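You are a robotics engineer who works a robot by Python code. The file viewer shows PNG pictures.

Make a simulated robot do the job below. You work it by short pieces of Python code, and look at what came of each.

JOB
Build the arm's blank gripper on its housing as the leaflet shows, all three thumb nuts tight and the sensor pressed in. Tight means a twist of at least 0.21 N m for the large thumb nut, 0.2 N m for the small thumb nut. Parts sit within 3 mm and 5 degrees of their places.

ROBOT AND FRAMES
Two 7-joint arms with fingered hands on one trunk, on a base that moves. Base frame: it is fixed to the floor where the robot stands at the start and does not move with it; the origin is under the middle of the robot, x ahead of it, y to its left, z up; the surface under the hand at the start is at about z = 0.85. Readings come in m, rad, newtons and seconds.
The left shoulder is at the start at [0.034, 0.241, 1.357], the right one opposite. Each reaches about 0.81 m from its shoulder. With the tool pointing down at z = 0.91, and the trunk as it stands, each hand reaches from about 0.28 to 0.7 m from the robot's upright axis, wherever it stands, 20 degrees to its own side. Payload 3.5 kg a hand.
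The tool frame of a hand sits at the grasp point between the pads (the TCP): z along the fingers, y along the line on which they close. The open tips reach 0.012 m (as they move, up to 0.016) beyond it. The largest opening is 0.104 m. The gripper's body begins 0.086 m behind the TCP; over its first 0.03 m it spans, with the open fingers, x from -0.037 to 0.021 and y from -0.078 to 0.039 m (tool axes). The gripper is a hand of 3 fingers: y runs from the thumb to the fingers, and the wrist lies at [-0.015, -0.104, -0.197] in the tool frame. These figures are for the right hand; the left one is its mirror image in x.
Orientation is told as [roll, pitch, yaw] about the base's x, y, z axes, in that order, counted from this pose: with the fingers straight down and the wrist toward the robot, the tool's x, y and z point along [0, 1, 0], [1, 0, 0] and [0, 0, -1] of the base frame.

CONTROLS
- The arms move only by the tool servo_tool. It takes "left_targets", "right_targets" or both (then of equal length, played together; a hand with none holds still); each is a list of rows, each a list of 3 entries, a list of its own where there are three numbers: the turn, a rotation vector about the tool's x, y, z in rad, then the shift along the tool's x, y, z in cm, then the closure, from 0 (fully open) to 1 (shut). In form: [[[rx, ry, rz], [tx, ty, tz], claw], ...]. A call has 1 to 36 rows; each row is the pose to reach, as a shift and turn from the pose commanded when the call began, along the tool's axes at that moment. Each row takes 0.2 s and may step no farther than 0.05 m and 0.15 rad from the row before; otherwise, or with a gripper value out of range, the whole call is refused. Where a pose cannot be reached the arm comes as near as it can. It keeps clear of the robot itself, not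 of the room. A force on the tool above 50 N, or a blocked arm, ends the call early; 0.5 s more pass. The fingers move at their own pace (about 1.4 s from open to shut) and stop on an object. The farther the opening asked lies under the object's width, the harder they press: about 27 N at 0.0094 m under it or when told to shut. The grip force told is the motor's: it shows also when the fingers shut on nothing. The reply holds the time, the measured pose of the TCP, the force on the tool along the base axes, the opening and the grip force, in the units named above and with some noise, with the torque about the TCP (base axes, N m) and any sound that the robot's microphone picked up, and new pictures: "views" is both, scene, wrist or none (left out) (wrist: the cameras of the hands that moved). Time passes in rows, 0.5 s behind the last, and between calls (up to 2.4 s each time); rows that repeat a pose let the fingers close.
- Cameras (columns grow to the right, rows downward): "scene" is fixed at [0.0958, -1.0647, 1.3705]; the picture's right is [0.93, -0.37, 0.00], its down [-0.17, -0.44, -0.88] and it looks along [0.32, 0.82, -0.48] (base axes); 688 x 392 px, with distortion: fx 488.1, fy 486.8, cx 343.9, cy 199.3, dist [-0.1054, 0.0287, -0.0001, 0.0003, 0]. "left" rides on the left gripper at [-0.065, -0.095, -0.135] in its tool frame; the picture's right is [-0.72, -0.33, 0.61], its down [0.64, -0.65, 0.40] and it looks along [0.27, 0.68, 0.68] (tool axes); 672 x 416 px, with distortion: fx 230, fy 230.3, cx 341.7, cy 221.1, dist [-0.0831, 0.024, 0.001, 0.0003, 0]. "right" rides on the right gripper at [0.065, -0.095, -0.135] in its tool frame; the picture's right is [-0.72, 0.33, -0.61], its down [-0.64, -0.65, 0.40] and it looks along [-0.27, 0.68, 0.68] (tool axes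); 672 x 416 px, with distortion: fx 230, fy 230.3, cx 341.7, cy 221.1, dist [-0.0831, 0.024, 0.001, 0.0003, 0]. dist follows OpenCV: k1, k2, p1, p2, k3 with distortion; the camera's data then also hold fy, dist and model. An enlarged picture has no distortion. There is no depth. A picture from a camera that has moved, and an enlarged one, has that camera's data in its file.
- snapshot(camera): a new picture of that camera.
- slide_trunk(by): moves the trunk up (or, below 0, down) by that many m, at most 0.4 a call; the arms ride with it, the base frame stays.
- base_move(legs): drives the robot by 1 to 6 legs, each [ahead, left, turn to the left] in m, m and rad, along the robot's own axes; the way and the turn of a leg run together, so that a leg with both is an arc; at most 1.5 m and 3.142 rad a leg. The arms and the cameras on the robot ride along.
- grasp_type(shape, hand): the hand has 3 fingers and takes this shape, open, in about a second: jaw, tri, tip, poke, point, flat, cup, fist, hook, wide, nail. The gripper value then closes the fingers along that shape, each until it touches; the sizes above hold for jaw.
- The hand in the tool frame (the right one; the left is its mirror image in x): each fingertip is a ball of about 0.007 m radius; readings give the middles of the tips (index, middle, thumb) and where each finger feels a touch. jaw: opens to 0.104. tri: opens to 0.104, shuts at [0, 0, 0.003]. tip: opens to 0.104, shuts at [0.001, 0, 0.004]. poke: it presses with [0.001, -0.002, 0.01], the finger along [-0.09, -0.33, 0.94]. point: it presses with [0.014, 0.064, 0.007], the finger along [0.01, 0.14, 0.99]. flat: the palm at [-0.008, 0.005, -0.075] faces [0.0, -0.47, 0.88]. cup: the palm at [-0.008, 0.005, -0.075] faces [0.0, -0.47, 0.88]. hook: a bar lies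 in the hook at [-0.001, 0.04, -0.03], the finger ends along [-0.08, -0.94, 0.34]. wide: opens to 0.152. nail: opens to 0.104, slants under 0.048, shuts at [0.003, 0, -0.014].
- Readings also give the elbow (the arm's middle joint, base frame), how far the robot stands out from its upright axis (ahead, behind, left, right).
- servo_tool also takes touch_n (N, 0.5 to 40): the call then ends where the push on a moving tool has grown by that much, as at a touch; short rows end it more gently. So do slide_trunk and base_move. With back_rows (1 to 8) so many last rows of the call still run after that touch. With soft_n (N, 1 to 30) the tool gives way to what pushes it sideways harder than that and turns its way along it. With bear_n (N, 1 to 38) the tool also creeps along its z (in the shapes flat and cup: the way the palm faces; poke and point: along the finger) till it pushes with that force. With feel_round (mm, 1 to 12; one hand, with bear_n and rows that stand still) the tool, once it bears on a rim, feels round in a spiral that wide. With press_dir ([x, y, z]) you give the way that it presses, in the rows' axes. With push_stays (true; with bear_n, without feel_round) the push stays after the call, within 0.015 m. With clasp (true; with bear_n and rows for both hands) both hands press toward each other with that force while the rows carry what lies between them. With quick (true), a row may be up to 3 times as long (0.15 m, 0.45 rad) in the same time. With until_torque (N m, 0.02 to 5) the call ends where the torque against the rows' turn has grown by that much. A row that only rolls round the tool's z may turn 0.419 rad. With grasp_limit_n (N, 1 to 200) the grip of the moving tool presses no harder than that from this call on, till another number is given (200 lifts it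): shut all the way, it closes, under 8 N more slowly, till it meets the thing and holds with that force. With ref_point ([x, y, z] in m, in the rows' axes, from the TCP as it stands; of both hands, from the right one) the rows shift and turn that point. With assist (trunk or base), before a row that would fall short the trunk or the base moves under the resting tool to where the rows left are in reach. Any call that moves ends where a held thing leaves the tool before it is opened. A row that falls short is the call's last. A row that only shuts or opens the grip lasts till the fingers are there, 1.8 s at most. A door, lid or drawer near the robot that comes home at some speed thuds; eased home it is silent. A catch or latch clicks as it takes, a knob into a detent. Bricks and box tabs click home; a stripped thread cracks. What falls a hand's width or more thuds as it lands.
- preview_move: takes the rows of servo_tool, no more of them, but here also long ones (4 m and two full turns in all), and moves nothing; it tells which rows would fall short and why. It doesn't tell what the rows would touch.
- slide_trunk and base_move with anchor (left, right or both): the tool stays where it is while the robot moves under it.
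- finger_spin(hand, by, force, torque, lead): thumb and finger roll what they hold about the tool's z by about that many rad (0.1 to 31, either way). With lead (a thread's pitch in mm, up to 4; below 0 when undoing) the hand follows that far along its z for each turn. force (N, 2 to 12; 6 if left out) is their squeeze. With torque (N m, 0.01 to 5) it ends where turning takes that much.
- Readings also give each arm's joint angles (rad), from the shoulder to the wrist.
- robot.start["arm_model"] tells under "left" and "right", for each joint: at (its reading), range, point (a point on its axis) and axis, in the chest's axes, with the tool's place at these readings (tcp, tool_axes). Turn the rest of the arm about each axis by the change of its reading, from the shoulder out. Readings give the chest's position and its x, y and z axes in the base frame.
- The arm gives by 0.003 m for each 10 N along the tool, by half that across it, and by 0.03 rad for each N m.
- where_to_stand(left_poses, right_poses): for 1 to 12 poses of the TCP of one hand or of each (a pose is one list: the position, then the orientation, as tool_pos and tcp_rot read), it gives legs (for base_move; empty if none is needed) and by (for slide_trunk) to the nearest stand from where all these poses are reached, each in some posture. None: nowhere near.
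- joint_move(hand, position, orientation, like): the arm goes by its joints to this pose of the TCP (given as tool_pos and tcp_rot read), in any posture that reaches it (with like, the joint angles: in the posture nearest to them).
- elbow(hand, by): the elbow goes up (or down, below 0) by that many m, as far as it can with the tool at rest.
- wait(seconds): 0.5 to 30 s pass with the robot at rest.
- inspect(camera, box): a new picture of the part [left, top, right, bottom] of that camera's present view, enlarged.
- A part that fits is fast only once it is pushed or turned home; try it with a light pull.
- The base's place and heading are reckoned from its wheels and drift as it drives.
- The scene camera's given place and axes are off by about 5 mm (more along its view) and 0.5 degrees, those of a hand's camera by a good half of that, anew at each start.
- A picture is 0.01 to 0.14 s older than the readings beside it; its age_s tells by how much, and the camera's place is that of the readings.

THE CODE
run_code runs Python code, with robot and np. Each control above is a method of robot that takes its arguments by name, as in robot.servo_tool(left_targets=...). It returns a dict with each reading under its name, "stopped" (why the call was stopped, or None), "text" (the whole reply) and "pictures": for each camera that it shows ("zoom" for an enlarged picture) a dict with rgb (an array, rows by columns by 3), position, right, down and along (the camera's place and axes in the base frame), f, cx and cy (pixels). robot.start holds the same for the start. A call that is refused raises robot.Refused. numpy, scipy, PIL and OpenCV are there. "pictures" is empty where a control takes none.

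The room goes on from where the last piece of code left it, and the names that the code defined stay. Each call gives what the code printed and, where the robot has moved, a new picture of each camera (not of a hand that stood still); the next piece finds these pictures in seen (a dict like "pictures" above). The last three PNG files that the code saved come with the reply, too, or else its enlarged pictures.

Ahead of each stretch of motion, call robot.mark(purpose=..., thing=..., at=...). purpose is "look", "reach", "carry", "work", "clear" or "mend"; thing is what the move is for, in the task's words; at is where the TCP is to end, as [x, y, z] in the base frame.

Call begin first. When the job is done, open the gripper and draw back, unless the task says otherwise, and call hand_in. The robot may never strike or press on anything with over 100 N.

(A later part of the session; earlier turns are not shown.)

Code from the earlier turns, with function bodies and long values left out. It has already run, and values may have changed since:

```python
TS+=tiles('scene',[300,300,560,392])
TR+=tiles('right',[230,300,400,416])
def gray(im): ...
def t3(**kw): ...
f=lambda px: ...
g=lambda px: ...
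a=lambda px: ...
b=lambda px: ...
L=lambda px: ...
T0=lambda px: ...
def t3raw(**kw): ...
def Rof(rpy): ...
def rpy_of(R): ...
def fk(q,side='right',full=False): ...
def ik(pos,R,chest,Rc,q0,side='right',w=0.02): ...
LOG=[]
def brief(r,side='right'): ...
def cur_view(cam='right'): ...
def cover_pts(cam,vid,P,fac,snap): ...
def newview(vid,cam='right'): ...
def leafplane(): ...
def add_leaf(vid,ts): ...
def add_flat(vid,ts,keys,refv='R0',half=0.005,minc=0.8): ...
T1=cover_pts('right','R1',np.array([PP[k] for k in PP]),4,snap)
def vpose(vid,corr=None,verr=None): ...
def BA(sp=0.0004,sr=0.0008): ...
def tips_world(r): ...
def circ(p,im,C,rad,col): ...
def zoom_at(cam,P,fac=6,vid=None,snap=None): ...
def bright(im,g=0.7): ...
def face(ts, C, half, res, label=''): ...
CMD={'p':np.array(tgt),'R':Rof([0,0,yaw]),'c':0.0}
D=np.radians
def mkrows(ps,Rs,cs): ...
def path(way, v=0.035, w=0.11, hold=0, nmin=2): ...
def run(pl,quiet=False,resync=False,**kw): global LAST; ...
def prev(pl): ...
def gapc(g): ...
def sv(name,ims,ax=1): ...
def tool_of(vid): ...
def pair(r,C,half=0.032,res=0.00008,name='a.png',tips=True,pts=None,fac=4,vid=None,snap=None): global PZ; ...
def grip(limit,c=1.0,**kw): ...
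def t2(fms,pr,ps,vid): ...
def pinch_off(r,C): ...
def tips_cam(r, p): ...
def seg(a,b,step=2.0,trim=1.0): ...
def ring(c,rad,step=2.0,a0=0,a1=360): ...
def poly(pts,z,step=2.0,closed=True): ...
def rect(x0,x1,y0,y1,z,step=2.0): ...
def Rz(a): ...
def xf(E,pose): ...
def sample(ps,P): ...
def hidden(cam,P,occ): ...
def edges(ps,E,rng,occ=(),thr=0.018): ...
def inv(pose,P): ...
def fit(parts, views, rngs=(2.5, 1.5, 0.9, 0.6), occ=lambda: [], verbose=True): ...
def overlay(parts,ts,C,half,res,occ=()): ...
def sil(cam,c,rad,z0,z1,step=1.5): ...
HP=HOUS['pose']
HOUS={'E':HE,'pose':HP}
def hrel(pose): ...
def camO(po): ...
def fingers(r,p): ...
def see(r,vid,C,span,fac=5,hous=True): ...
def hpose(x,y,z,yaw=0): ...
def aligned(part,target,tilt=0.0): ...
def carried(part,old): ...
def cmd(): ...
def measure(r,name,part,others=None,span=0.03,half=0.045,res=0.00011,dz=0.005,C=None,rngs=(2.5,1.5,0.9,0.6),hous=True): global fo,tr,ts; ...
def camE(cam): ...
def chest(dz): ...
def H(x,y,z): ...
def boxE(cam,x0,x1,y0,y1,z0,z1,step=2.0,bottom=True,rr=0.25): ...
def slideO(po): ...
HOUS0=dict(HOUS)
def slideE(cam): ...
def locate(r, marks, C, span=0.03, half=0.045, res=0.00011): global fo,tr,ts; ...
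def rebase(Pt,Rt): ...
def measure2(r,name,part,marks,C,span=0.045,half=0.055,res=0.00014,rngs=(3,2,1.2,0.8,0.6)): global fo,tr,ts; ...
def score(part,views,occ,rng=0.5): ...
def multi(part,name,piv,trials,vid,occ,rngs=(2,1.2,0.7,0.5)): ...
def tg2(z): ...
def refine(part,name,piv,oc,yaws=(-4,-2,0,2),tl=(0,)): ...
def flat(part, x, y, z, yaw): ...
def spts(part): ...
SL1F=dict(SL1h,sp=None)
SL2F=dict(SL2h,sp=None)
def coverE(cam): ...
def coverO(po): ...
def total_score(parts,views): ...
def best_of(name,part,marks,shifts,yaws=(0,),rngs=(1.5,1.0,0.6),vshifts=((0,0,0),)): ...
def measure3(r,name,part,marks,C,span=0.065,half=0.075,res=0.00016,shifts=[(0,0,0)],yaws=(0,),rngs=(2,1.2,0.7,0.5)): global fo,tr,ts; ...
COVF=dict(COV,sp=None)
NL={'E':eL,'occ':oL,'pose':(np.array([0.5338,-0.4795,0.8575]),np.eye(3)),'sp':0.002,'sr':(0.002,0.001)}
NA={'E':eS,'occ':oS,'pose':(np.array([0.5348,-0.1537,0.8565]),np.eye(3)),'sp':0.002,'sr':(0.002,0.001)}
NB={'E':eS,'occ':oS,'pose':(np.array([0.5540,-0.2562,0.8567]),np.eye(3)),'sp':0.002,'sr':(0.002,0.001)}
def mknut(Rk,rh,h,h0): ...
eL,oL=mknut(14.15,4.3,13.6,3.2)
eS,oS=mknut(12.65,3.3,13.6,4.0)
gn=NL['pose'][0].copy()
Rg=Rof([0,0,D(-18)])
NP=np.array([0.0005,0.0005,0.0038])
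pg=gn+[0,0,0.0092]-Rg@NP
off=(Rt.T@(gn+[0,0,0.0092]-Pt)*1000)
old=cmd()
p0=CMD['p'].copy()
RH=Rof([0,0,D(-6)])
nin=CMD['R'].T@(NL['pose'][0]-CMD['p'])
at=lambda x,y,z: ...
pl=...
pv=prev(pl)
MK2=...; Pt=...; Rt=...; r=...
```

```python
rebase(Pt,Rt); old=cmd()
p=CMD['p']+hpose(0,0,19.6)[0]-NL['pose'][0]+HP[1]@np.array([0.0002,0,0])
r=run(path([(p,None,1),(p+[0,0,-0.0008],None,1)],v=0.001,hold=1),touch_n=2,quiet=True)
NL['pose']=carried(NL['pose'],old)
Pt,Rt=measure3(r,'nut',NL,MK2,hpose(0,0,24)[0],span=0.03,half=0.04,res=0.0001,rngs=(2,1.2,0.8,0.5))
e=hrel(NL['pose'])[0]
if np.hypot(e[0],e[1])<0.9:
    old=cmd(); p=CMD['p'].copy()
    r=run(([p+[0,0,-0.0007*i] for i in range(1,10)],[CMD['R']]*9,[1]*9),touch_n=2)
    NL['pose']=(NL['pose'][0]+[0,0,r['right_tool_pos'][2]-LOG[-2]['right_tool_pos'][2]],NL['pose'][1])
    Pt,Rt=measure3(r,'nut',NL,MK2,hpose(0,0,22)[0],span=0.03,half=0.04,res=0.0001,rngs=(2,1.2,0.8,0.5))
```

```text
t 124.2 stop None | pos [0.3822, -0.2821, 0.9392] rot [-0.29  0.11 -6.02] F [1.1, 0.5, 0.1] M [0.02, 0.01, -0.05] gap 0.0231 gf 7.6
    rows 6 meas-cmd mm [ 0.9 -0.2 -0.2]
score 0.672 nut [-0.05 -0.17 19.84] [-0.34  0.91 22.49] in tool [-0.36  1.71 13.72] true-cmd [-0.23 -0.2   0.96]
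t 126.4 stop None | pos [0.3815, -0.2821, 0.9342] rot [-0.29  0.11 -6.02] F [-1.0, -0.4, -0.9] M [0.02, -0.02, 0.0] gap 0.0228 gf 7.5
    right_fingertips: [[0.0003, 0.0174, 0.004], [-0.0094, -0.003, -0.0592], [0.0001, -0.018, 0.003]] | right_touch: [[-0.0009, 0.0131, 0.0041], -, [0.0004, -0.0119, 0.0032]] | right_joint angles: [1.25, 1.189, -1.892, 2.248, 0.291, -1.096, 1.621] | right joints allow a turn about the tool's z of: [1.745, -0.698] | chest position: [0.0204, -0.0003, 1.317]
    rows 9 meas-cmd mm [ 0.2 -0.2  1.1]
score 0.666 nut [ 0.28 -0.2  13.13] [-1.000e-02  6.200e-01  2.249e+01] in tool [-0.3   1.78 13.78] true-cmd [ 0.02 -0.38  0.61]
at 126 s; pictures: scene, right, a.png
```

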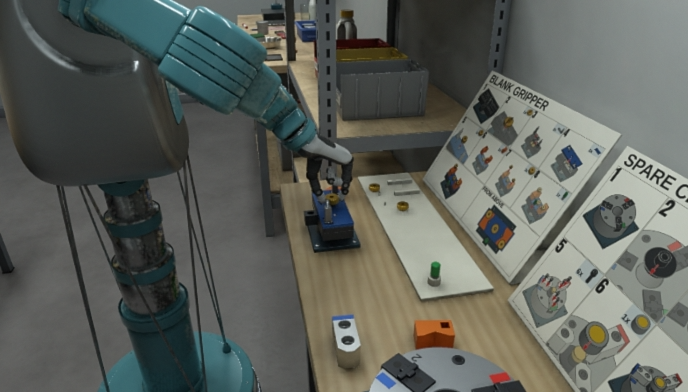

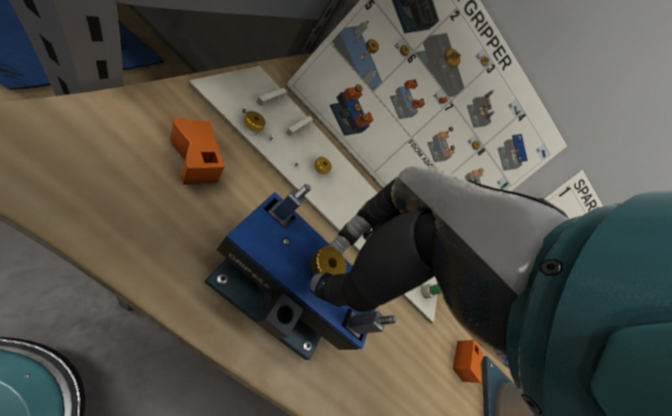

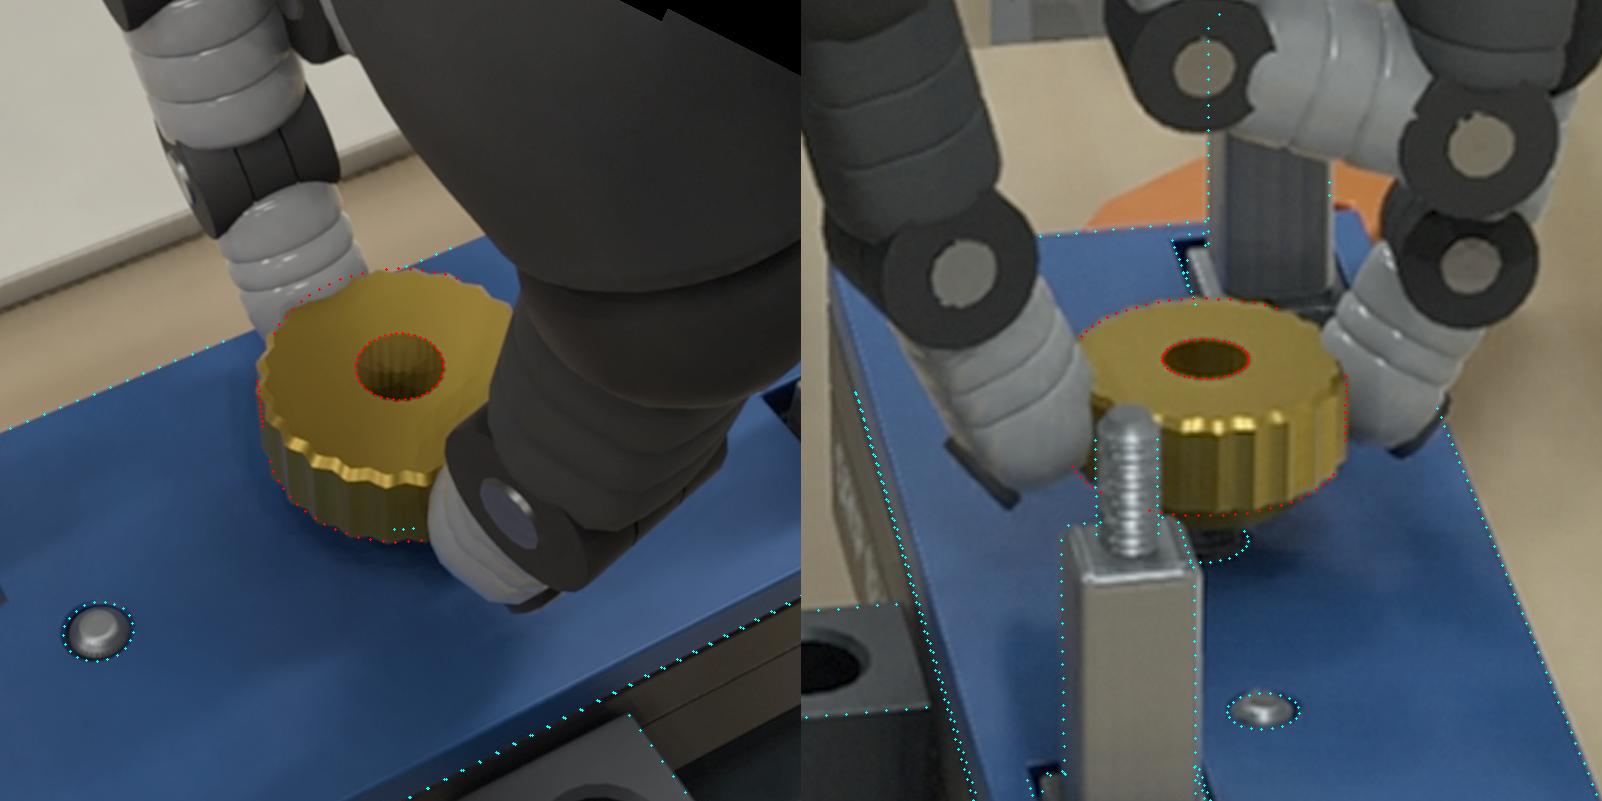

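```python
import inspect as _i
robot.mark(purpose='carry',thing='large thumb nut',at=[0.3815,-0.2821,0.927])
p0,R0=cmd()
ps=[p0+np.array([0,0,-0.001*i]) for i in range(1,9)]
r=run((ps,[R0]*len(ps),[1]*len(ps)),touch_n=2.5)
old=(p0,R0)
Pt,Rt=measure3(r,'nl',dict(NL),MK2,HP[0]+[0,0,0.02],span=0.05,half=0.03,res=0.00008,shifts=[(0,0,0),(0,0,-2),(0,0,-4),(0,0,-6)]) if False else (None,None)
pair(r,HP[0]+np.array([0,0,0.017]),half=0.03)
```

```text
t 127.9 stop stopped in row 5 (right hand): the force on the tool changed by as much as was asked; the commanded pose now lies on the row's line, as far along as the tool got | pos [0.3824, -0.2816, 0.932] rot [-0.29  0.   -6.02] F [0.2, -0.2, 1.0] M [-0.03, -0.02, -0.01] gap 0.0227 gf 6.8
    right_fingertips: [[0.0003, 0.0174, 0.004], [-0.0094, -0.003, -0.0592], [0.0001, -0.018, 0.003]] | right_touch: [[0.0001, 0.0137, 0.0041], -, [0.0, -0.0129, 0.0028]] | right_joint angles: [1.243, 1.185, -1.89, 2.244, 0.284, -1.096, 1.625] | right joints allow a turn about the tool's z of: [1.745, -0.698] | chest position: [0.0202, -0.0002, 1.317] | stopped in row 5 (right hand): the force on the tool changed by as much as was asked; the commanded pose now lies on the row's line, as far along as the tool got
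    rows 8 meas-cmd mm [1.1 0.3 6.9]
at 128 s; pictures: scene, a.png
```

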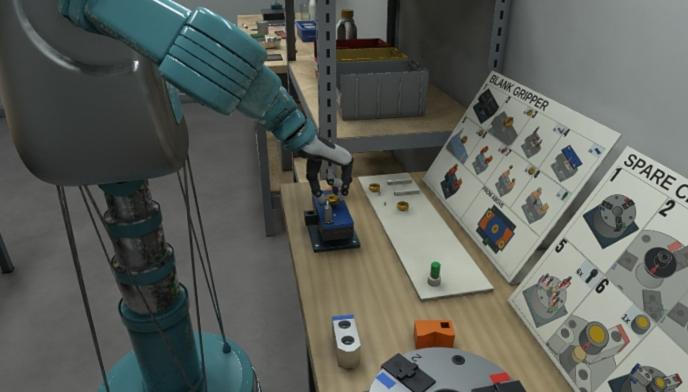

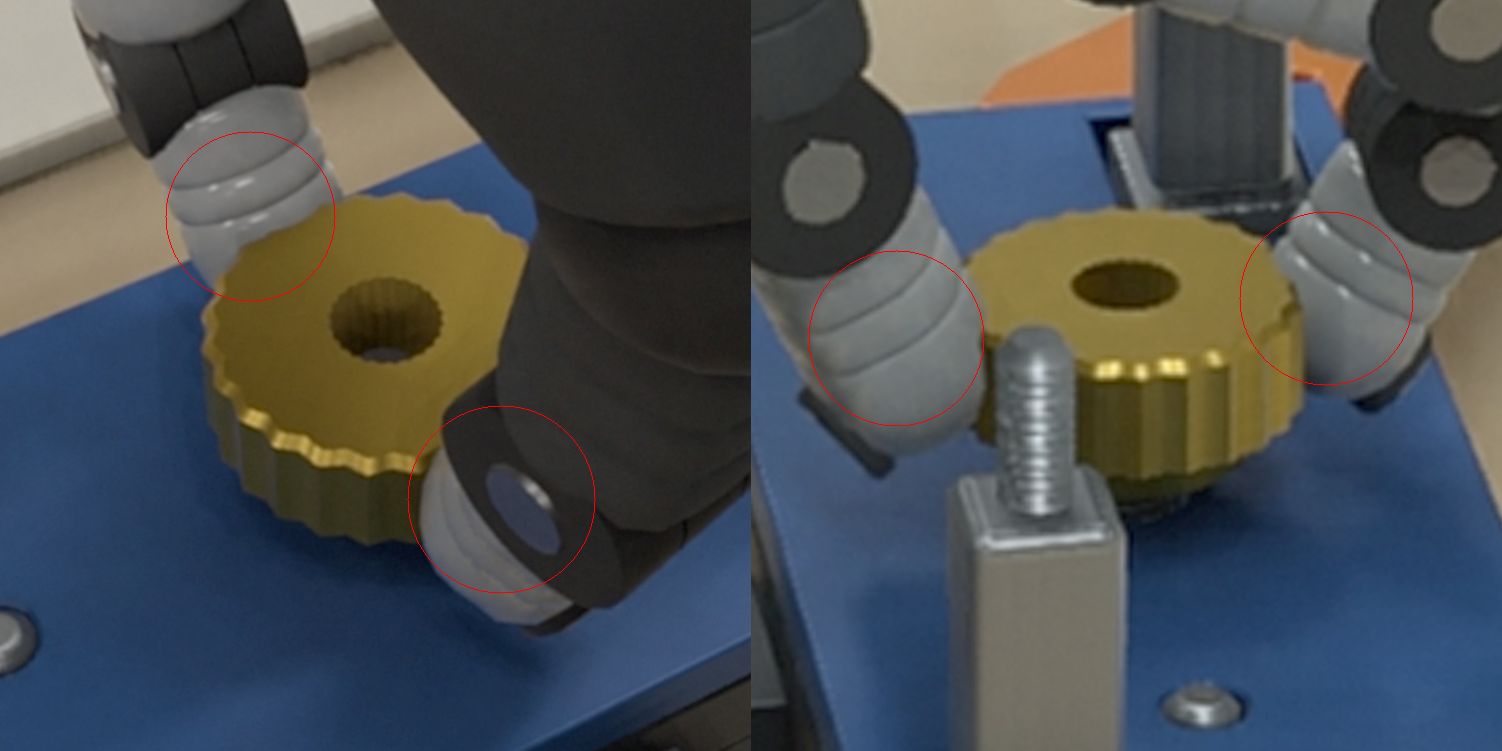

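```python
Pt,Rt=measure3(r,'nl',NL,MK2,HP[0]+[0,0,0.02],span=0.05,half=0.03,res=0.00008,shifts=[(0,0,0),(0,0,-2),(0,0,-3)])
print(hrel(NL['pose'])); print(hrel((Pt+Rt@NP,Rt)))
```

```text
score 0.715 nl [-0.07 -0.18 11.55] [-0.24 -0.05 22.49] in tool [-0.42  1.57 13.38] true-cmd [-1.21 -0.53 -0.31]
(array([-0.07, -0.18, 11.55]), array([-0.24, -0.05, 22.49]))
(array([-1.21,  0.64, 21.13]), array([ 1.7998e+02, -1.0000e-01,  9.4240e+01]))
at 128 s; pictures: a.png
```

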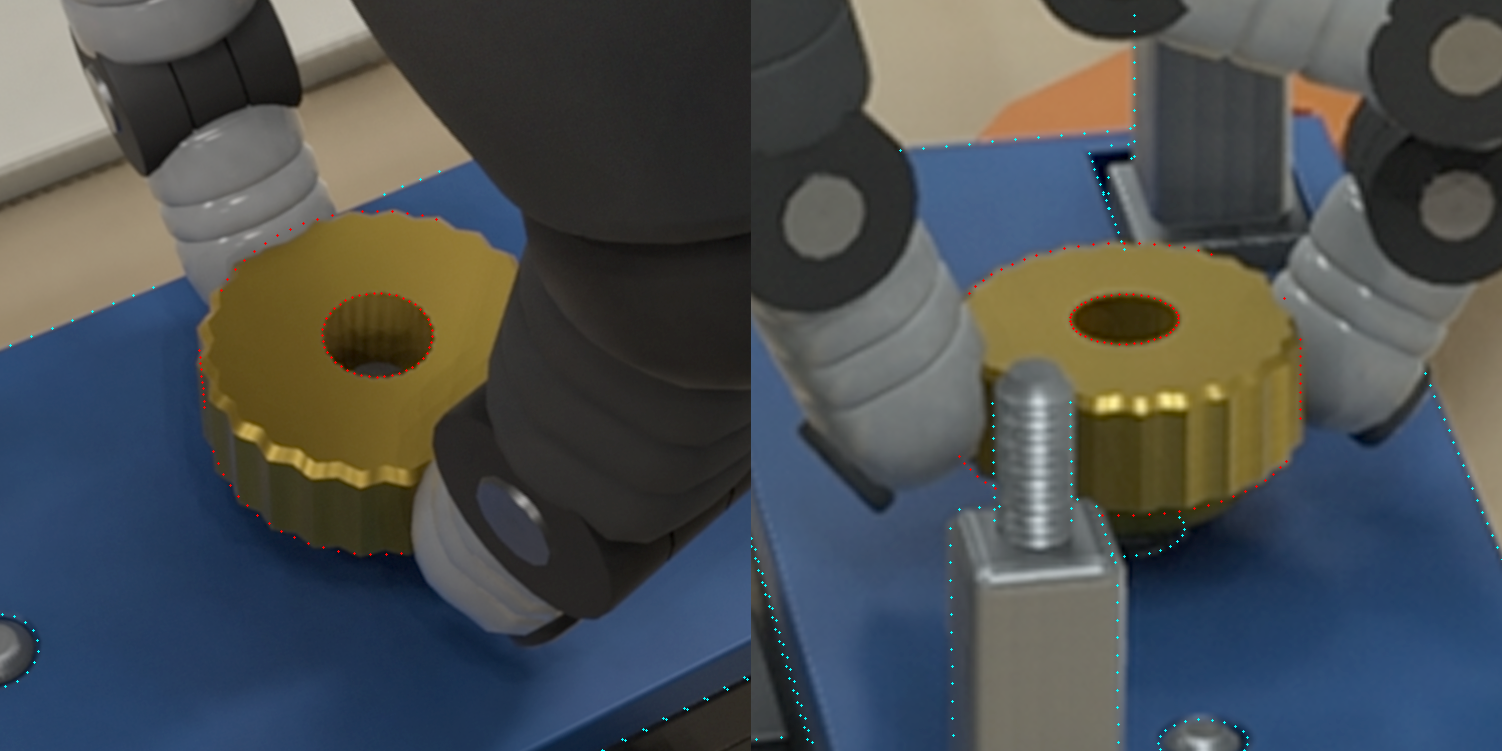

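```python
robot.mark(purpose='work',thing='large thumb nut',at=[0.382,-0.282,0.9265])
r=robot.finger_spin(hand='right',by=12.6,lead=1.25,torque=0.28,force=6); brief(r); print(r['text'])
CMD['p']=np.array(r['right_tool_pos']); CMD['R']=Rof(r['right_tcp_rot']); CMD['c']=gapc(r['right_finger_gap'])
Pt,Rt=measure3(r,'nl',NL,MK2,HP[0]+[0,0,0.02],span=0.05,half=0.03,res=0.00008,shifts=[(0,0,0),(0,0,-1.3),(0,0,-2.5),(0,0,-4)])
print(hrel(NL['pose'])); print(hrel((Pt+Rt@NP,Rt)))
```

```text
t 163.9 stop None | pos [0.3828, -0.2813, 0.9296] rot [-0.29  0.11 -6.02] F [0.0, -0.6, -0.5] M [-0.01, 0.01, 0.0] gap 0.0288 gf 0.2
t: 163.9
left_tool_pos: [0.4538, -0.0552, 1.2902]
left_tcp_rot: [0.0, 0.002, 0.001]
left_force: [0.9, 0.0, 0.0]
left_moment: [0.03, -0.02, -0.01]
left_finger_gap: 0.1035
left_gripper_force: 0.1
left_shape: jaw
left_fingertips: [[-0.0061, 0.0581, 0.0025], [0.0106, 0.0587, 0.0041], [0.0001, -0.0588, 0.0024]]
left_joint angles: [1.799, 0.01, -1.185, 1.569, 1.066, -1.908, 1.377]
left_elbow: [0.3361, 0.2185, 1.3775]
right_tool_pos: [0.3828, -0.2813, 0.9296]
right_tcp_rot: [-0.005, 0.002, -0.105]
right_force: [0.0, -0.6, -0.5]
right_moment: [-0.01, 0.01, 0.0]
right_finger_gap: 0.0288
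right_gripper_force: 0.2
right_shape: tip
right_fingertips: [[0.0058, 0.0221, 0.0043], [-0.0091, -0.0027, -0.0521], [-0.0059, -0.0211, 0.0034]]
right_joint angles: [1.236, 1.182, -1.892, 2.238, 0.278, -1.091, 1.63]
right_elbow: [0.162, -0.5104, 1.2535]
trunk travel left (down, up): [-0.41, 0.344]
robot x, y, heading: [0.001, -0.0011, 0.004]
stands out: [0.53, 0.24, 0.302, 0.577]
chest position: [0.0204, -0.0003, 1.317]
chest axes: [[0.9984, 0.0, -0.0564], [0.0, 1.0, 0.0], [0.0564, 0.0, 0.9984]]
fingers rolled: 12.601
strokes: 18
score 0.710 nl [-0.   -0.18  8.26] [-0.33 -0.37 22.49] in tool [-0.39  1.67 13.93] true-cmd [-1.66 -0.88 -0.66]
(array([-0.  , -0.18,  8.26]), array([-0.33, -0.37, 22.49]))
(array([-1.25,  0.6 , 18.39]), array([ 1.7995e+02, -1.1000e-01,  9.4280e+01]))
at 164 s; pictures: scene, right, a.png
```

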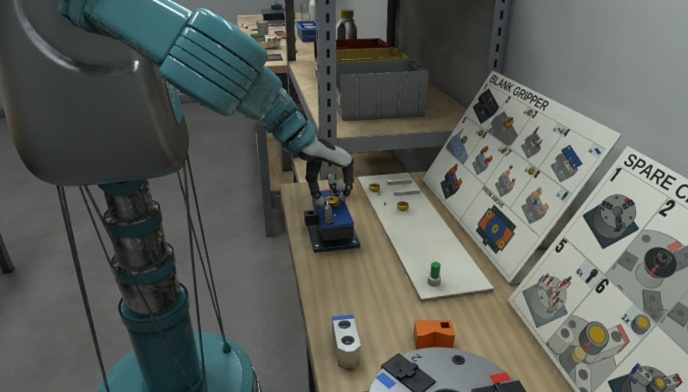

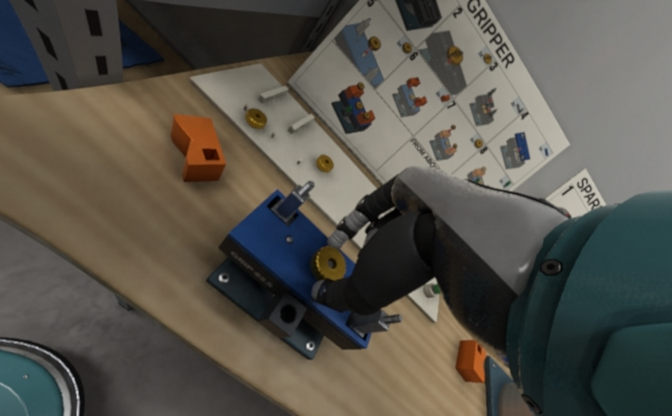

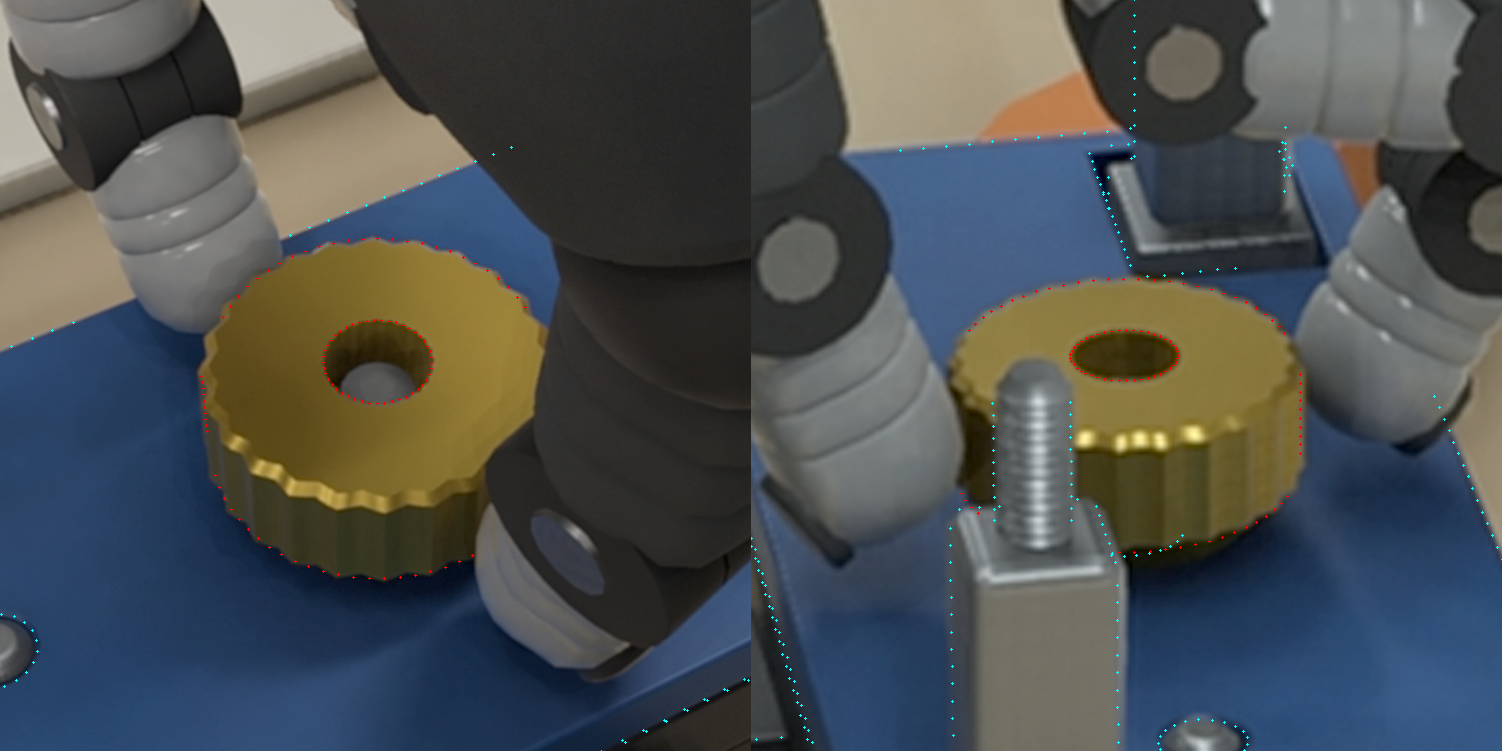

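```python
robot.mark(purpose='work',thing='large thumb nut',at=[0.3828,-0.2813,0.927])
r=robot.finger_spin(hand='right',by=16,lead=1.7,torque=0.3,force=6); brief(r); print('\n'.join(l for l in r['text'].split('\n') if not l.startswith(('left_','chest','stands','robot x','trunk'))))
CMD['p']=np.array(r['right_tool_pos']); CMD['R']=Rof(r['right_tcp_rot']); CMD['c']=gapc(r['right_finger_gap'])
Pt,Rt=measure3(r,'nl',NL,MK2,HP[0]+[0,0,0.02],span=0.05,half=0.03,res=0.00008,shifts=[(0,0,0),(0,0,-1.3),(0,0,-2.5)])
print(hrel(NL['pose'])); print(hrel((Pt+Rt@NP,Rt)))
```

```text
t 219.6 stop it turns too hard, or the strokes slip, at about 0.22 N m | pos [0.365, -0.2764, 0.9271] rot [ -0.29  -0.74 -90.36] F [-0.3, 1.1, 1.0] M [0.06, -0.01, 0.0] gap 0.0356 gf 0.2
t: 219.6
right_tool_pos: [0.365, -0.2764, 0.9271]
right_tcp_rot: [-0.005, -0.013, -1.577]
right_force: [-0.3, 1.1, 1.0]
right_mean force: [-0.44, -0.18, 2.05]
right_moment: [0.06, -0.01, 0.0]
right_finger_gap: 0.0356
right_gripper_force: 0.2
right_shape: tip
right_fingertips: [[-0.0004, 0.0255, 0.0043], [-0.0093, -0.0046, -0.0469], [0.0004, -0.0274, 0.0045]]
right_touch: [-, -, [0.004, -0.032, 0.012]]
right_joint angles: [1.072, 0.735, -1.569, 1.958, 0.85, -2.023, 2.817]
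right_elbow: [0.2444, -0.4203, 1.1873]
fingers rolled: 10.681
strokes: 14
stopped: it turns too hard, or the strokes slip, at about 0.22 N m
score 0.699 nl [ 0.16 -0.13  6.46] [-1.36 -1.03 22.5 ] in tool [18.79  7.16 13.43] true-cmd [-0.69  1.22 -0.5 ]
(array([ 0.16, -0.13,  6.46]), array([-1.36, -1.03, 22.5 ]))
(array([-18.96,   3.45,  16.1 ]), array([179.12,   0.34,   9.84]))
at 220 s; pictures: scene, right, a.png
```

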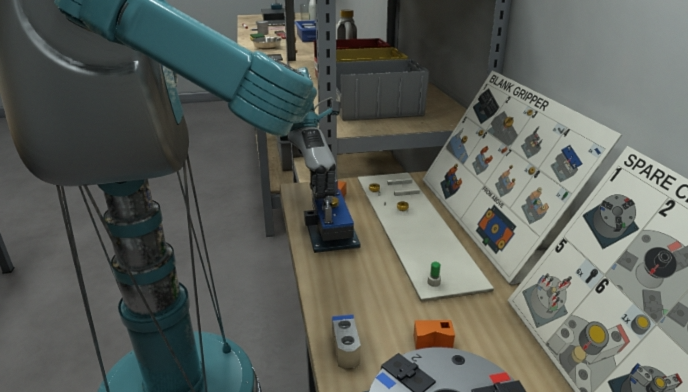

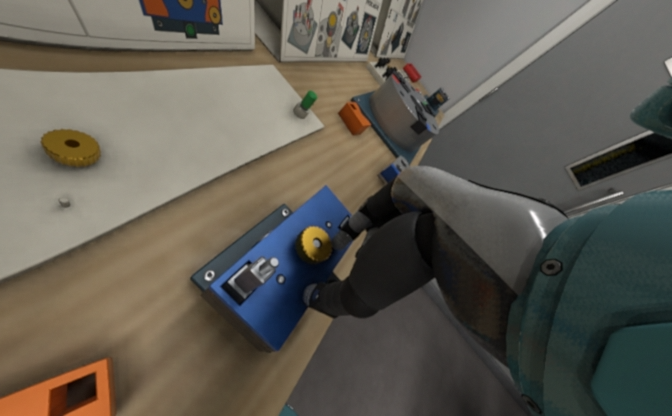

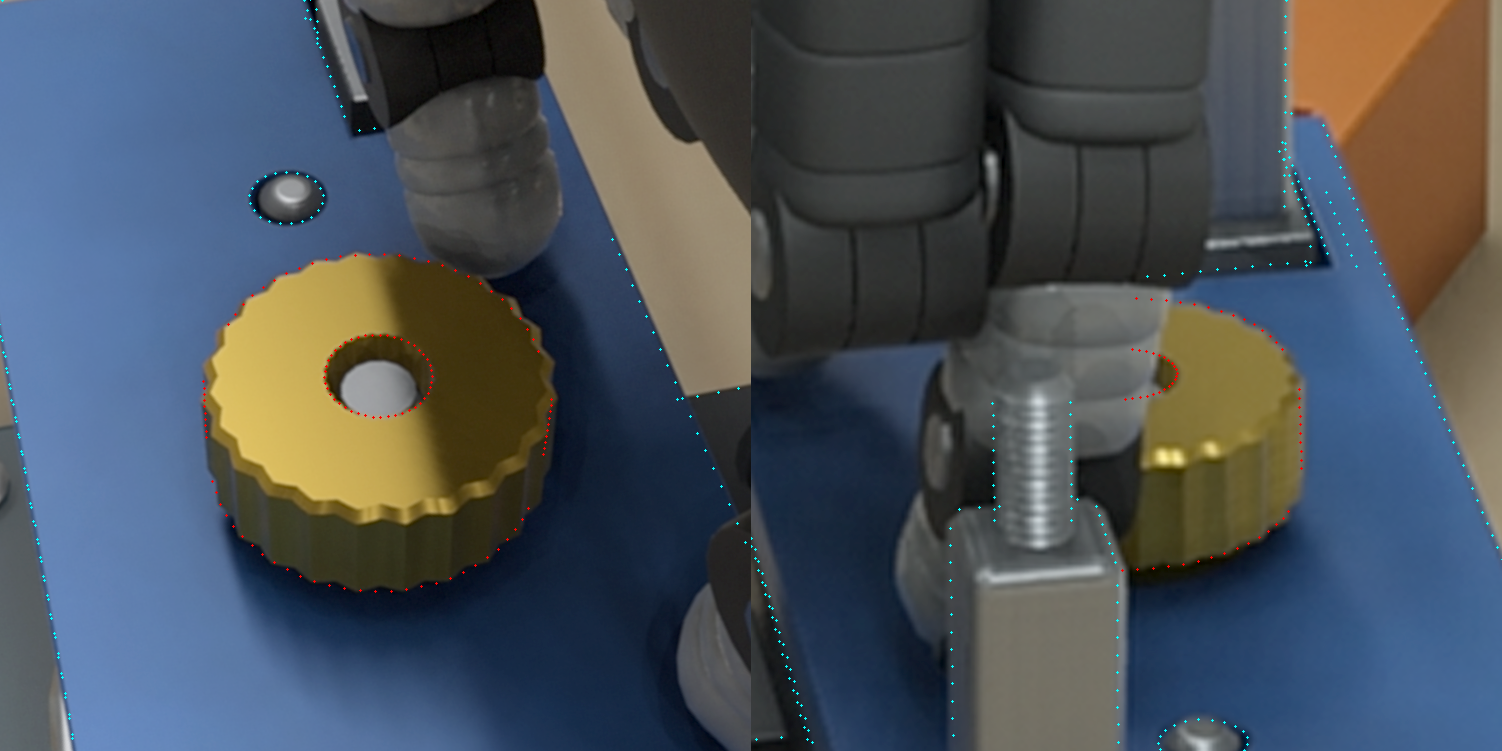

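```python
rebase(Pt,Rt); CMD['c']=gapc(0.0356)
NJ=np.array([-0.0015,0.0005,0.0038])
Rg=Rof([0,0,D(5)])
def over(hx,hy,hz,R,N): return hpose(hx,hy,hz)[0]-R@N
tgt=over(0,-0.15,33,Rg,NJ)
robot.mark(purpose='mend',thing='large thumb nut',at=[float(x) for x in over(0,-0.15,16.5,Rg,NJ)])
pl=path([(CMD['p']+[0,0,0.014],None,None),(0.5*(CMD['p']+tgt)+[0.003,0,0.010],D(-65),None),(tgt,Rg,None)],v=0.02,w=0.12)
prev(pl)
r=run(pl)
r=robot.grasp_type(shape='jaw',hand='right'); brief(r); CMD['c']=0
Pt,Rt=measure3(r,'nl',NL,MK2,HP[0]+[0,0,0.02],span=0.05,half=0.05,res=0.00013,shifts=[(0,0,0),(0,0,-0.6)])
print(hrel(NL['pose'])); print(hrel((Pt+Rt@NJ,Rt)))
```

```text
preview: every row is in reach | right fingertips at the last pose, as now bent (base frame): [[0.407, -0.28, 0.939], [0.379, -0.292, 0.99], [0.354, -0.285, 0.939]]
t 223.5 stop None | pos [0.3821, -0.2823, 0.9441] rot [0.17 0.17 5.16] F [0.0, -0.6, -0.2] M [-0.01, 0.0, 0.01] gap 0.036 gf 0.0
    right_fingertips: [[-0.0004, 0.0255, 0.0043], [-0.0093, -0.0046, -0.0469], [-0.001, -0.0253, 0.0025]] | right_joint angles: [1.428, 1.243, -2.053, 2.244, 0.337, -0.897, 1.456] | right joints allow a turn about the tool's z of: [1.92, -0.524] | chest position: [0.0205, -0.0003, 1.3166]
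    rows 18 meas-cmd mm [-0.  -1.1  0.5]
t 224.4 stop None | pos [0.3821, -0.2826, 0.9441] rot [0.17 0.29 5.16] F [-0.2, -0.2, -0.1] M [0.03, 0.01, 0.03] gap 0.096 gf 0.1
score 0.717 nl [ 0.04 -0.28  6.59] [-0.33 -0.67 22.49] in tool [ 0.08  1.55 29.96] true-cmd [-0.73 -1.96 -0.25]
(array([ 0.04, -0.28,  6.59]), array([-0.33, -0.67, 22.49]))
(array([-0.38, -2.2 , 32.74]), array([-179.73,   -0.36,  105.41]))
at 225 s; pictures: scene, right, a.png
```

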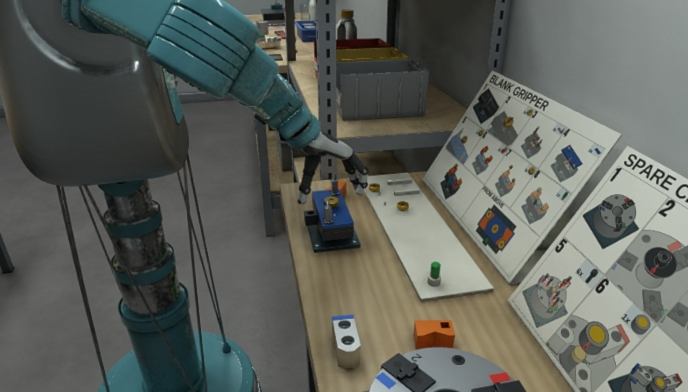

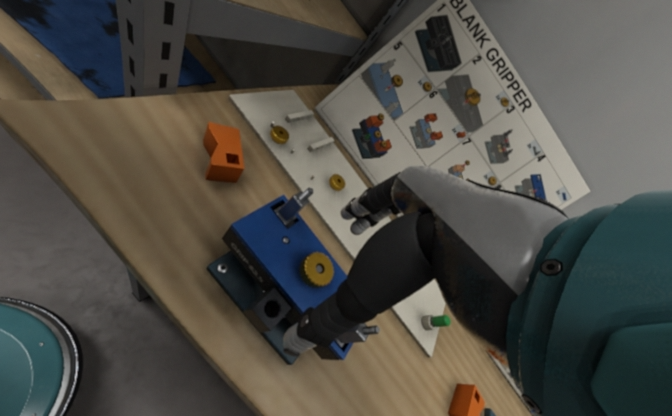

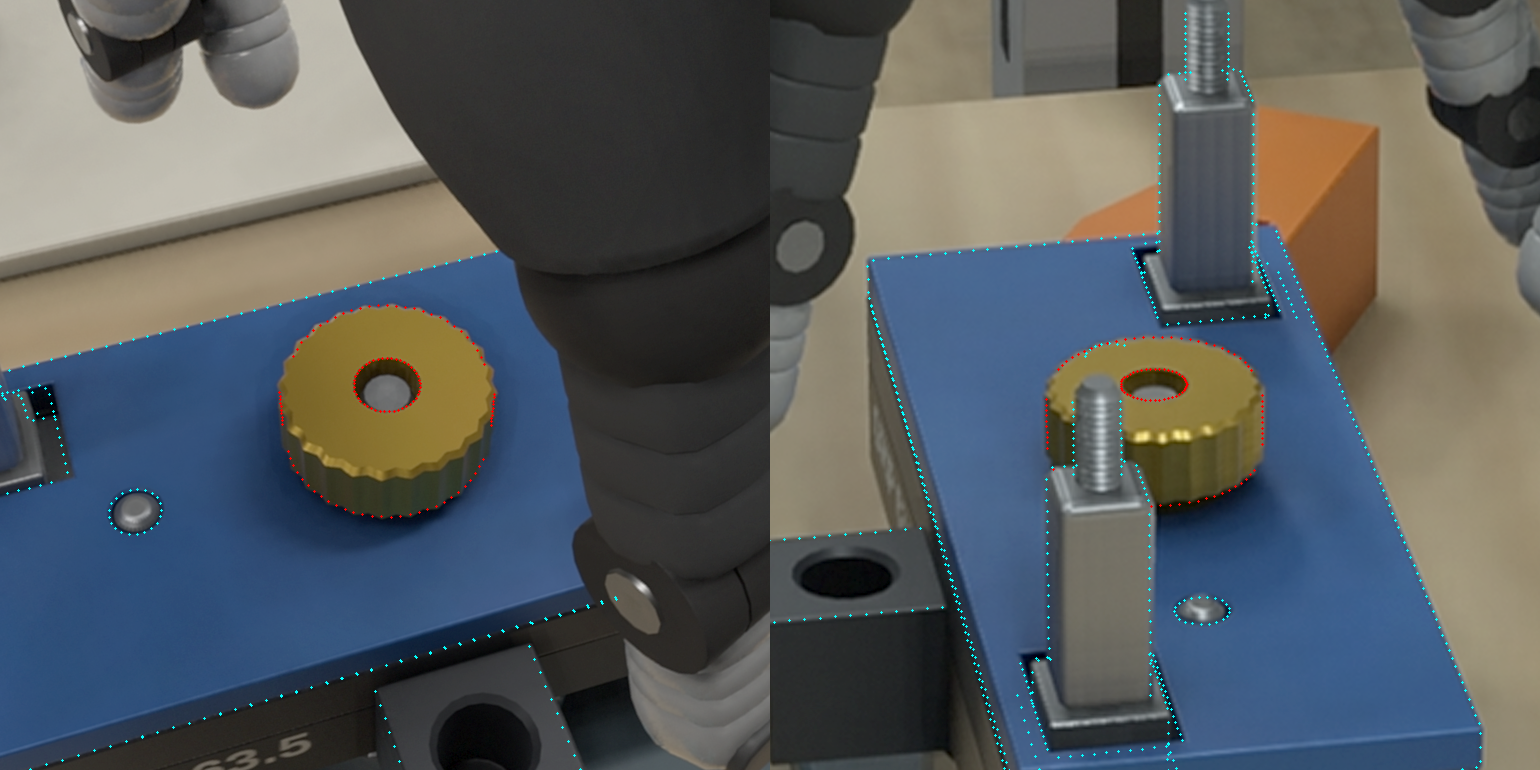

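```python
rebase(Pt,Rt)
tgt=over(0,-0.15,16.0,Rg,NJ)
pl=path([(over(0,-0.15,27,Rg,NJ),Rg,gapc(0.055)),(tgt,Rg,gapc(0.036))],v=0.01,hold=1)
r=run(pl,grasp_limit_n=22)
Pt,Rt=measure3(r,'nl',NL,MK2,HP[0]+[0,0,0.02],span=0.05,half=0.035,res=0.00009,shifts=[(0,0,0)])
print(hrel(NL['pose'])); print(hrel((Pt+Rt@NJ,Rt)))
print([(inv(HP,Pt+Rt@np.array(t))*1000).round(1) for t in r['right_fingertips']])
```

```text
t 226.4 stop None | pos [0.3821, -0.2801, 0.926] rot [-0.11 -0.17  5.1 ] F [-0.8, 0.0, 0.5] M [-0.02, 0.0, 0.03] gap 0.0372 gf 1.1
    right_fingertips: [[0.0062, 0.0239, 0.0046], [-0.0108, 0.0251, 0.0045], [0.0008, -0.0281, 0.0032]] | right_joint angles: [1.37, 1.21, -2.049, 2.21, 0.264, -0.892, 1.51] | right joints allow a turn about the tool's z of: [1.92, -0.698] | chest position: [0.0205, -0.0003, 1.3167]
    rows 7 meas-cmd mm [-0.1  1.1 -0.6]
score 0.735 nl [-0.01  0.02  6.45] [ 0.34 -0.81 22.48] in tool [-1.93  0.83 13.  ] true-cmd [-0.39  0.53 -0.35]
(array([-0.01,  0.02,  6.45]), array([ 0.34, -0.81, 22.48]))
(array([-0.46,  0.31, 15.65]), array([179.81,  -0.22, 105.32]))
[array([20.1, 13.9, 15. ]), array([25.7, -2.2, 15. ]), array([-28.7,  -5. ,  16.2])]
at 226 s; pictures: scene, right, a.png
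```

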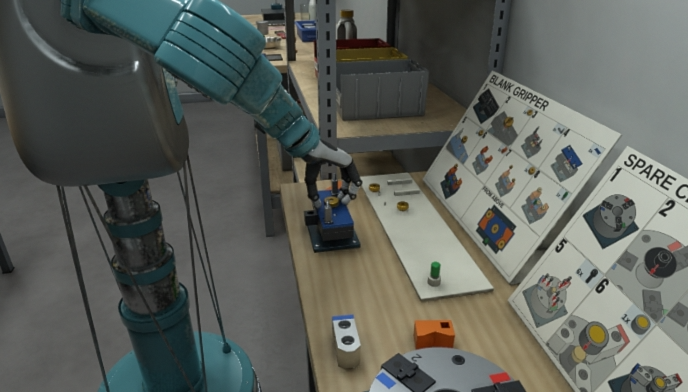

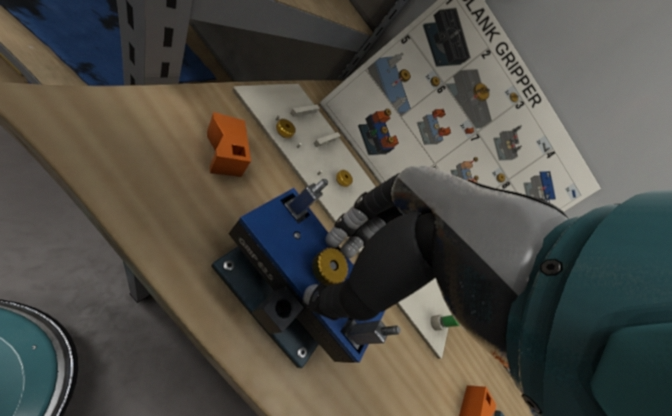

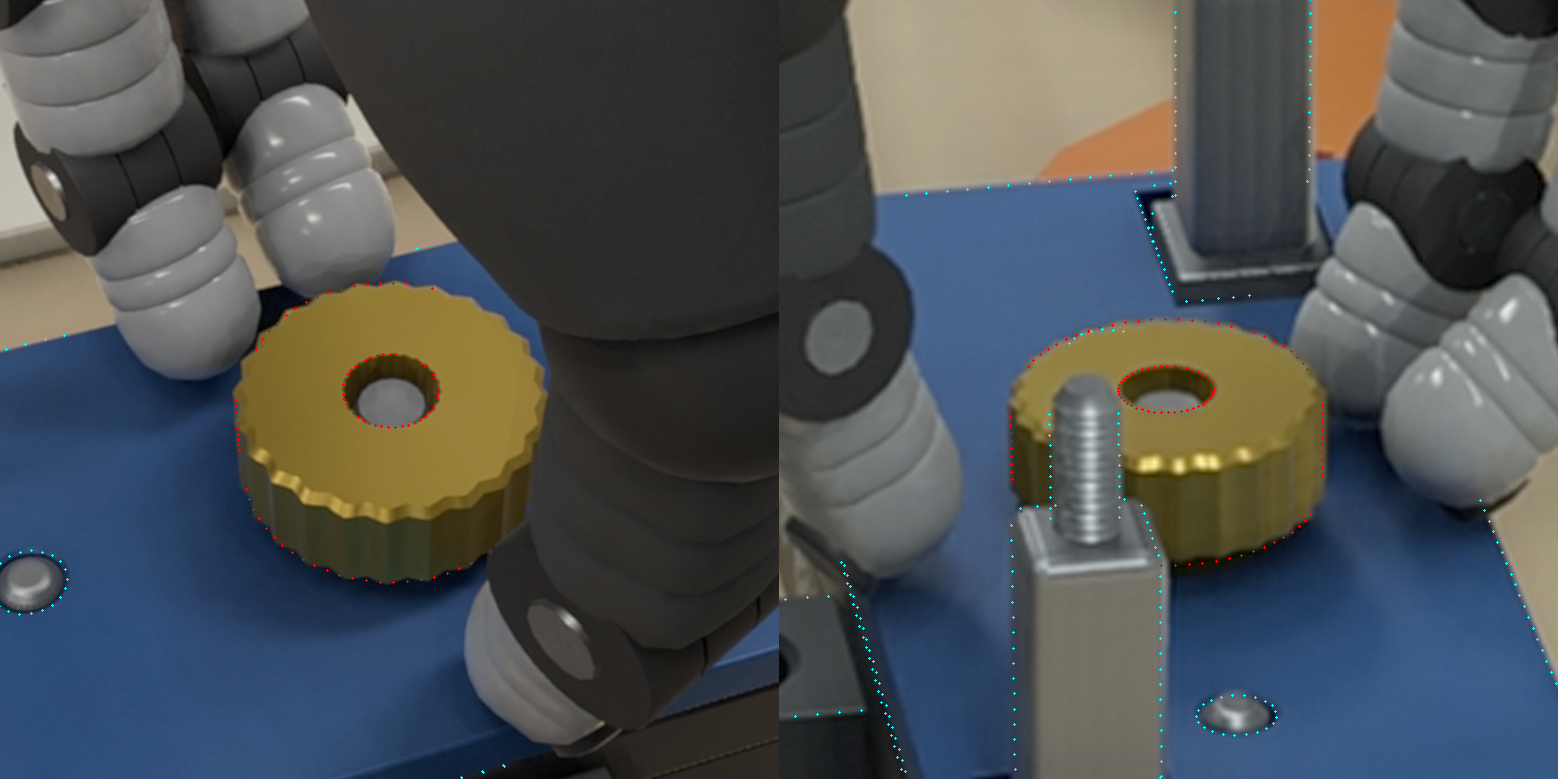

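```python
robot.mark(purpose='work',thing='large thumb nut',at=[float(x) for x in CMD['p']])
r=run(([CMD['p']]*3,[CMD['R']]*3,[1,1,1]),grasp_limit_n=22)
print([l for l in r['text'].split('\n') if 'mean' in l])
pair(r,HP[0]+np.array([0,0,0.015]),half=0.035,res=0.00009)
```

```text
t 227.9 stop None | pos [0.3819, -0.2797, 0.9259] rot [-0.11 -0.17  5.1 ] F [-0.4, 1.7, -0.1] M [0.0, -0.01, -0.03] gap 0.02 gf 16.7
    right_mean force: [0.1, 0.35, -0.15] | right_fingertips: [[0.0055, 0.0147, 0.0037], [-0.0116, 0.0151, 0.0043], [0.0001, -0.0186, 0.0034]] | right_touch: [[0.0049, 0.0111, 0.0042], [-0.0093, 0.0108, 0.0049], [-0.0009, -0.0142, 0.0031]] | right_joint angles: [1.368, 1.21, -2.049, 2.21, 0.264, -0.894, 1.511] | right joints allow a turn about the tool's z of: [1.92, -0.698] | chest position: [0.0204, -0.0002, 1.3167]
    rows 3 meas-cmd mm [-0.3  1.5 -0.7]
['left_mean force: [0.0, 0.23, 0.13]', 'right_mean force: [0.1, 0.35, -0.15]']
at 228 s; pictures: scene, right, a.png
```

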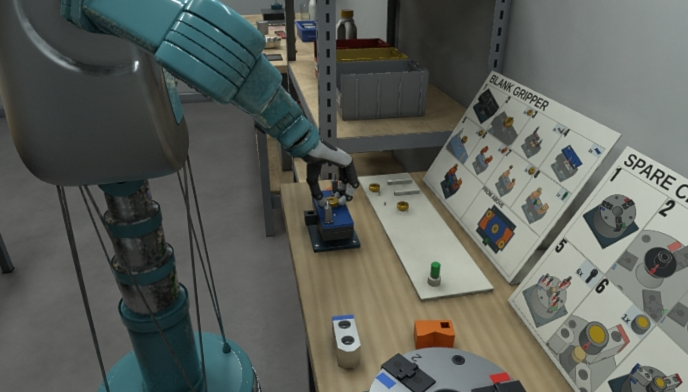

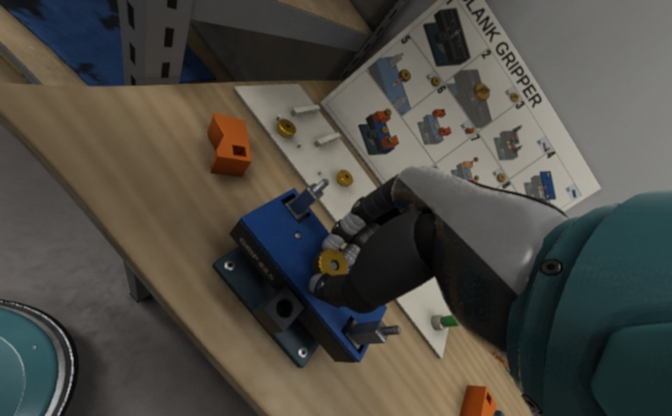

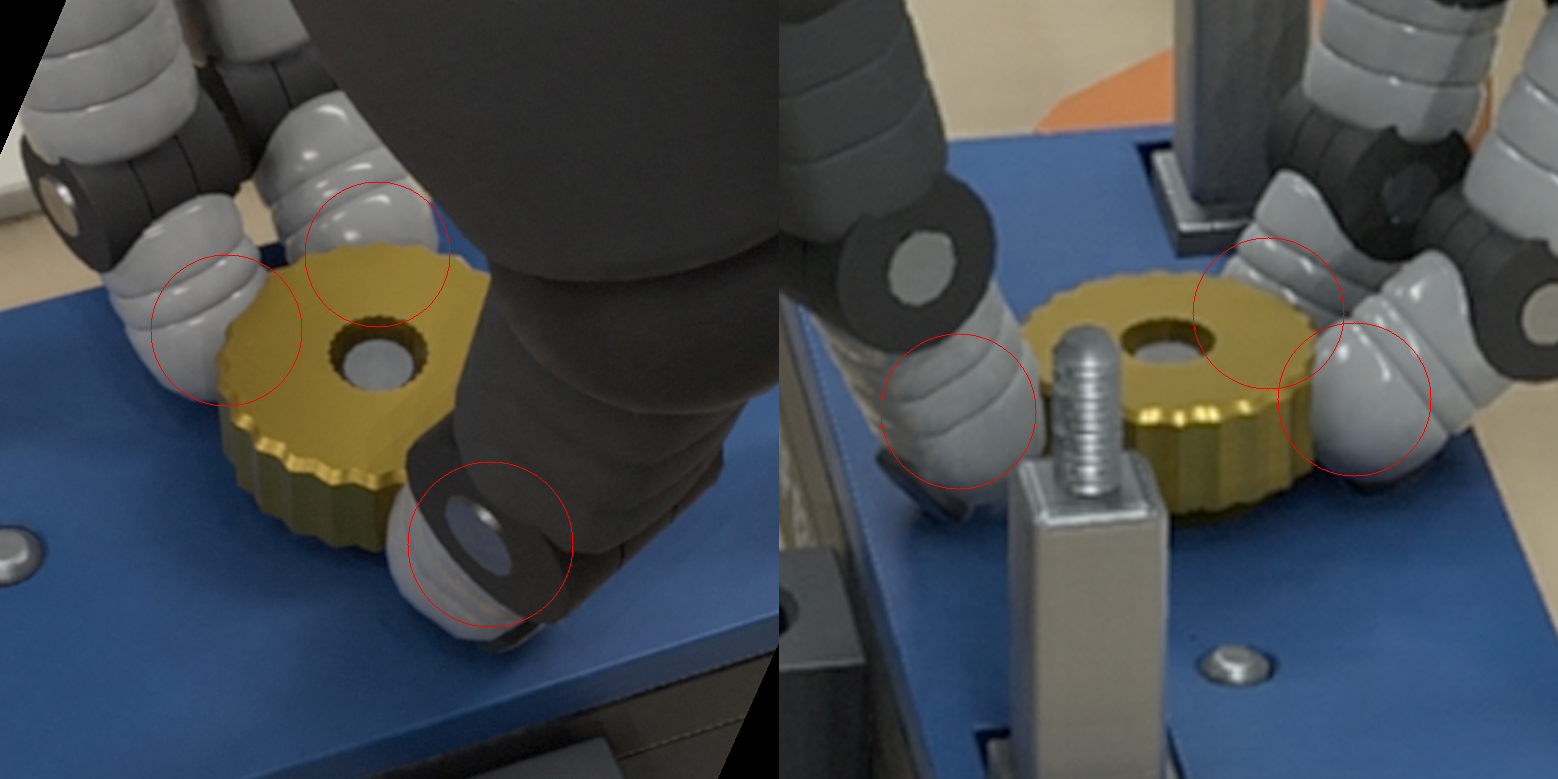

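```python
def twist(ang,step,N,tq,**kw):
    p0,R0=cmd(); c=p0+R0@N; n=int(round(ang/step)); ps=[];Rs=[]
    for i in range(1,n+1):
        dR=Rz(-step*i); ps.append(c+dR@(p0-c)); Rs.append(dR@R0)
    return run((ps,Rs,[1]*n),until_torque=tq,**kw)
r=twist(0.8,0.04,np.array([-0.0019,0.0,0.0038]),0.3)
s=robot.snapshot(camera='right'); print(list(s.keys())); print(s['text'][:600])
pair(r,HP[0]+np.array([0,0,0.015]),half=0.035,res=0.00009)
```

```text
t 233.9 stop stopped in row 20 (right hand): the torque grew by the amount asked; the commanded pose is now the measured one | pos [0.387, -0.2784, 0.9259] rot [  0.17   0.17 -39.3 ] F [0.8, 2.7, 0.2] M [0.0, -0.01, 0.25] gap 0.0166 gf 21.9
    right_fingertips: [[0.0065, 0.0121, 0.0027], [-0.011, 0.0165, 0.0037], [-0.0004, -0.0176, 0.0023]] | right_touch: [[0.0026, 0.0084, 0.0028], [-0.0095, 0.0136, 0.0044], [-0.0008, -0.0131, 0.0033]] | right_joint angles: [1.25, 0.953, -1.871, 2.189, 0.449, -1.566, 2.157] | right joints allow a turn about the tool's z of: [1.222, -1.396] | chest position: [0.0219, 0.0015, 1.3129] | stopped in row 20 (right hand): the torque grew by the amount asked; the commanded pose is now the measured one
    rows 20 meas-cmd mm [ 3.4  3.3 -0.7]
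['stopped', 'text', 'taken', 'pictures']
taken
at 234 s; pictures: scene, right, a.png
```

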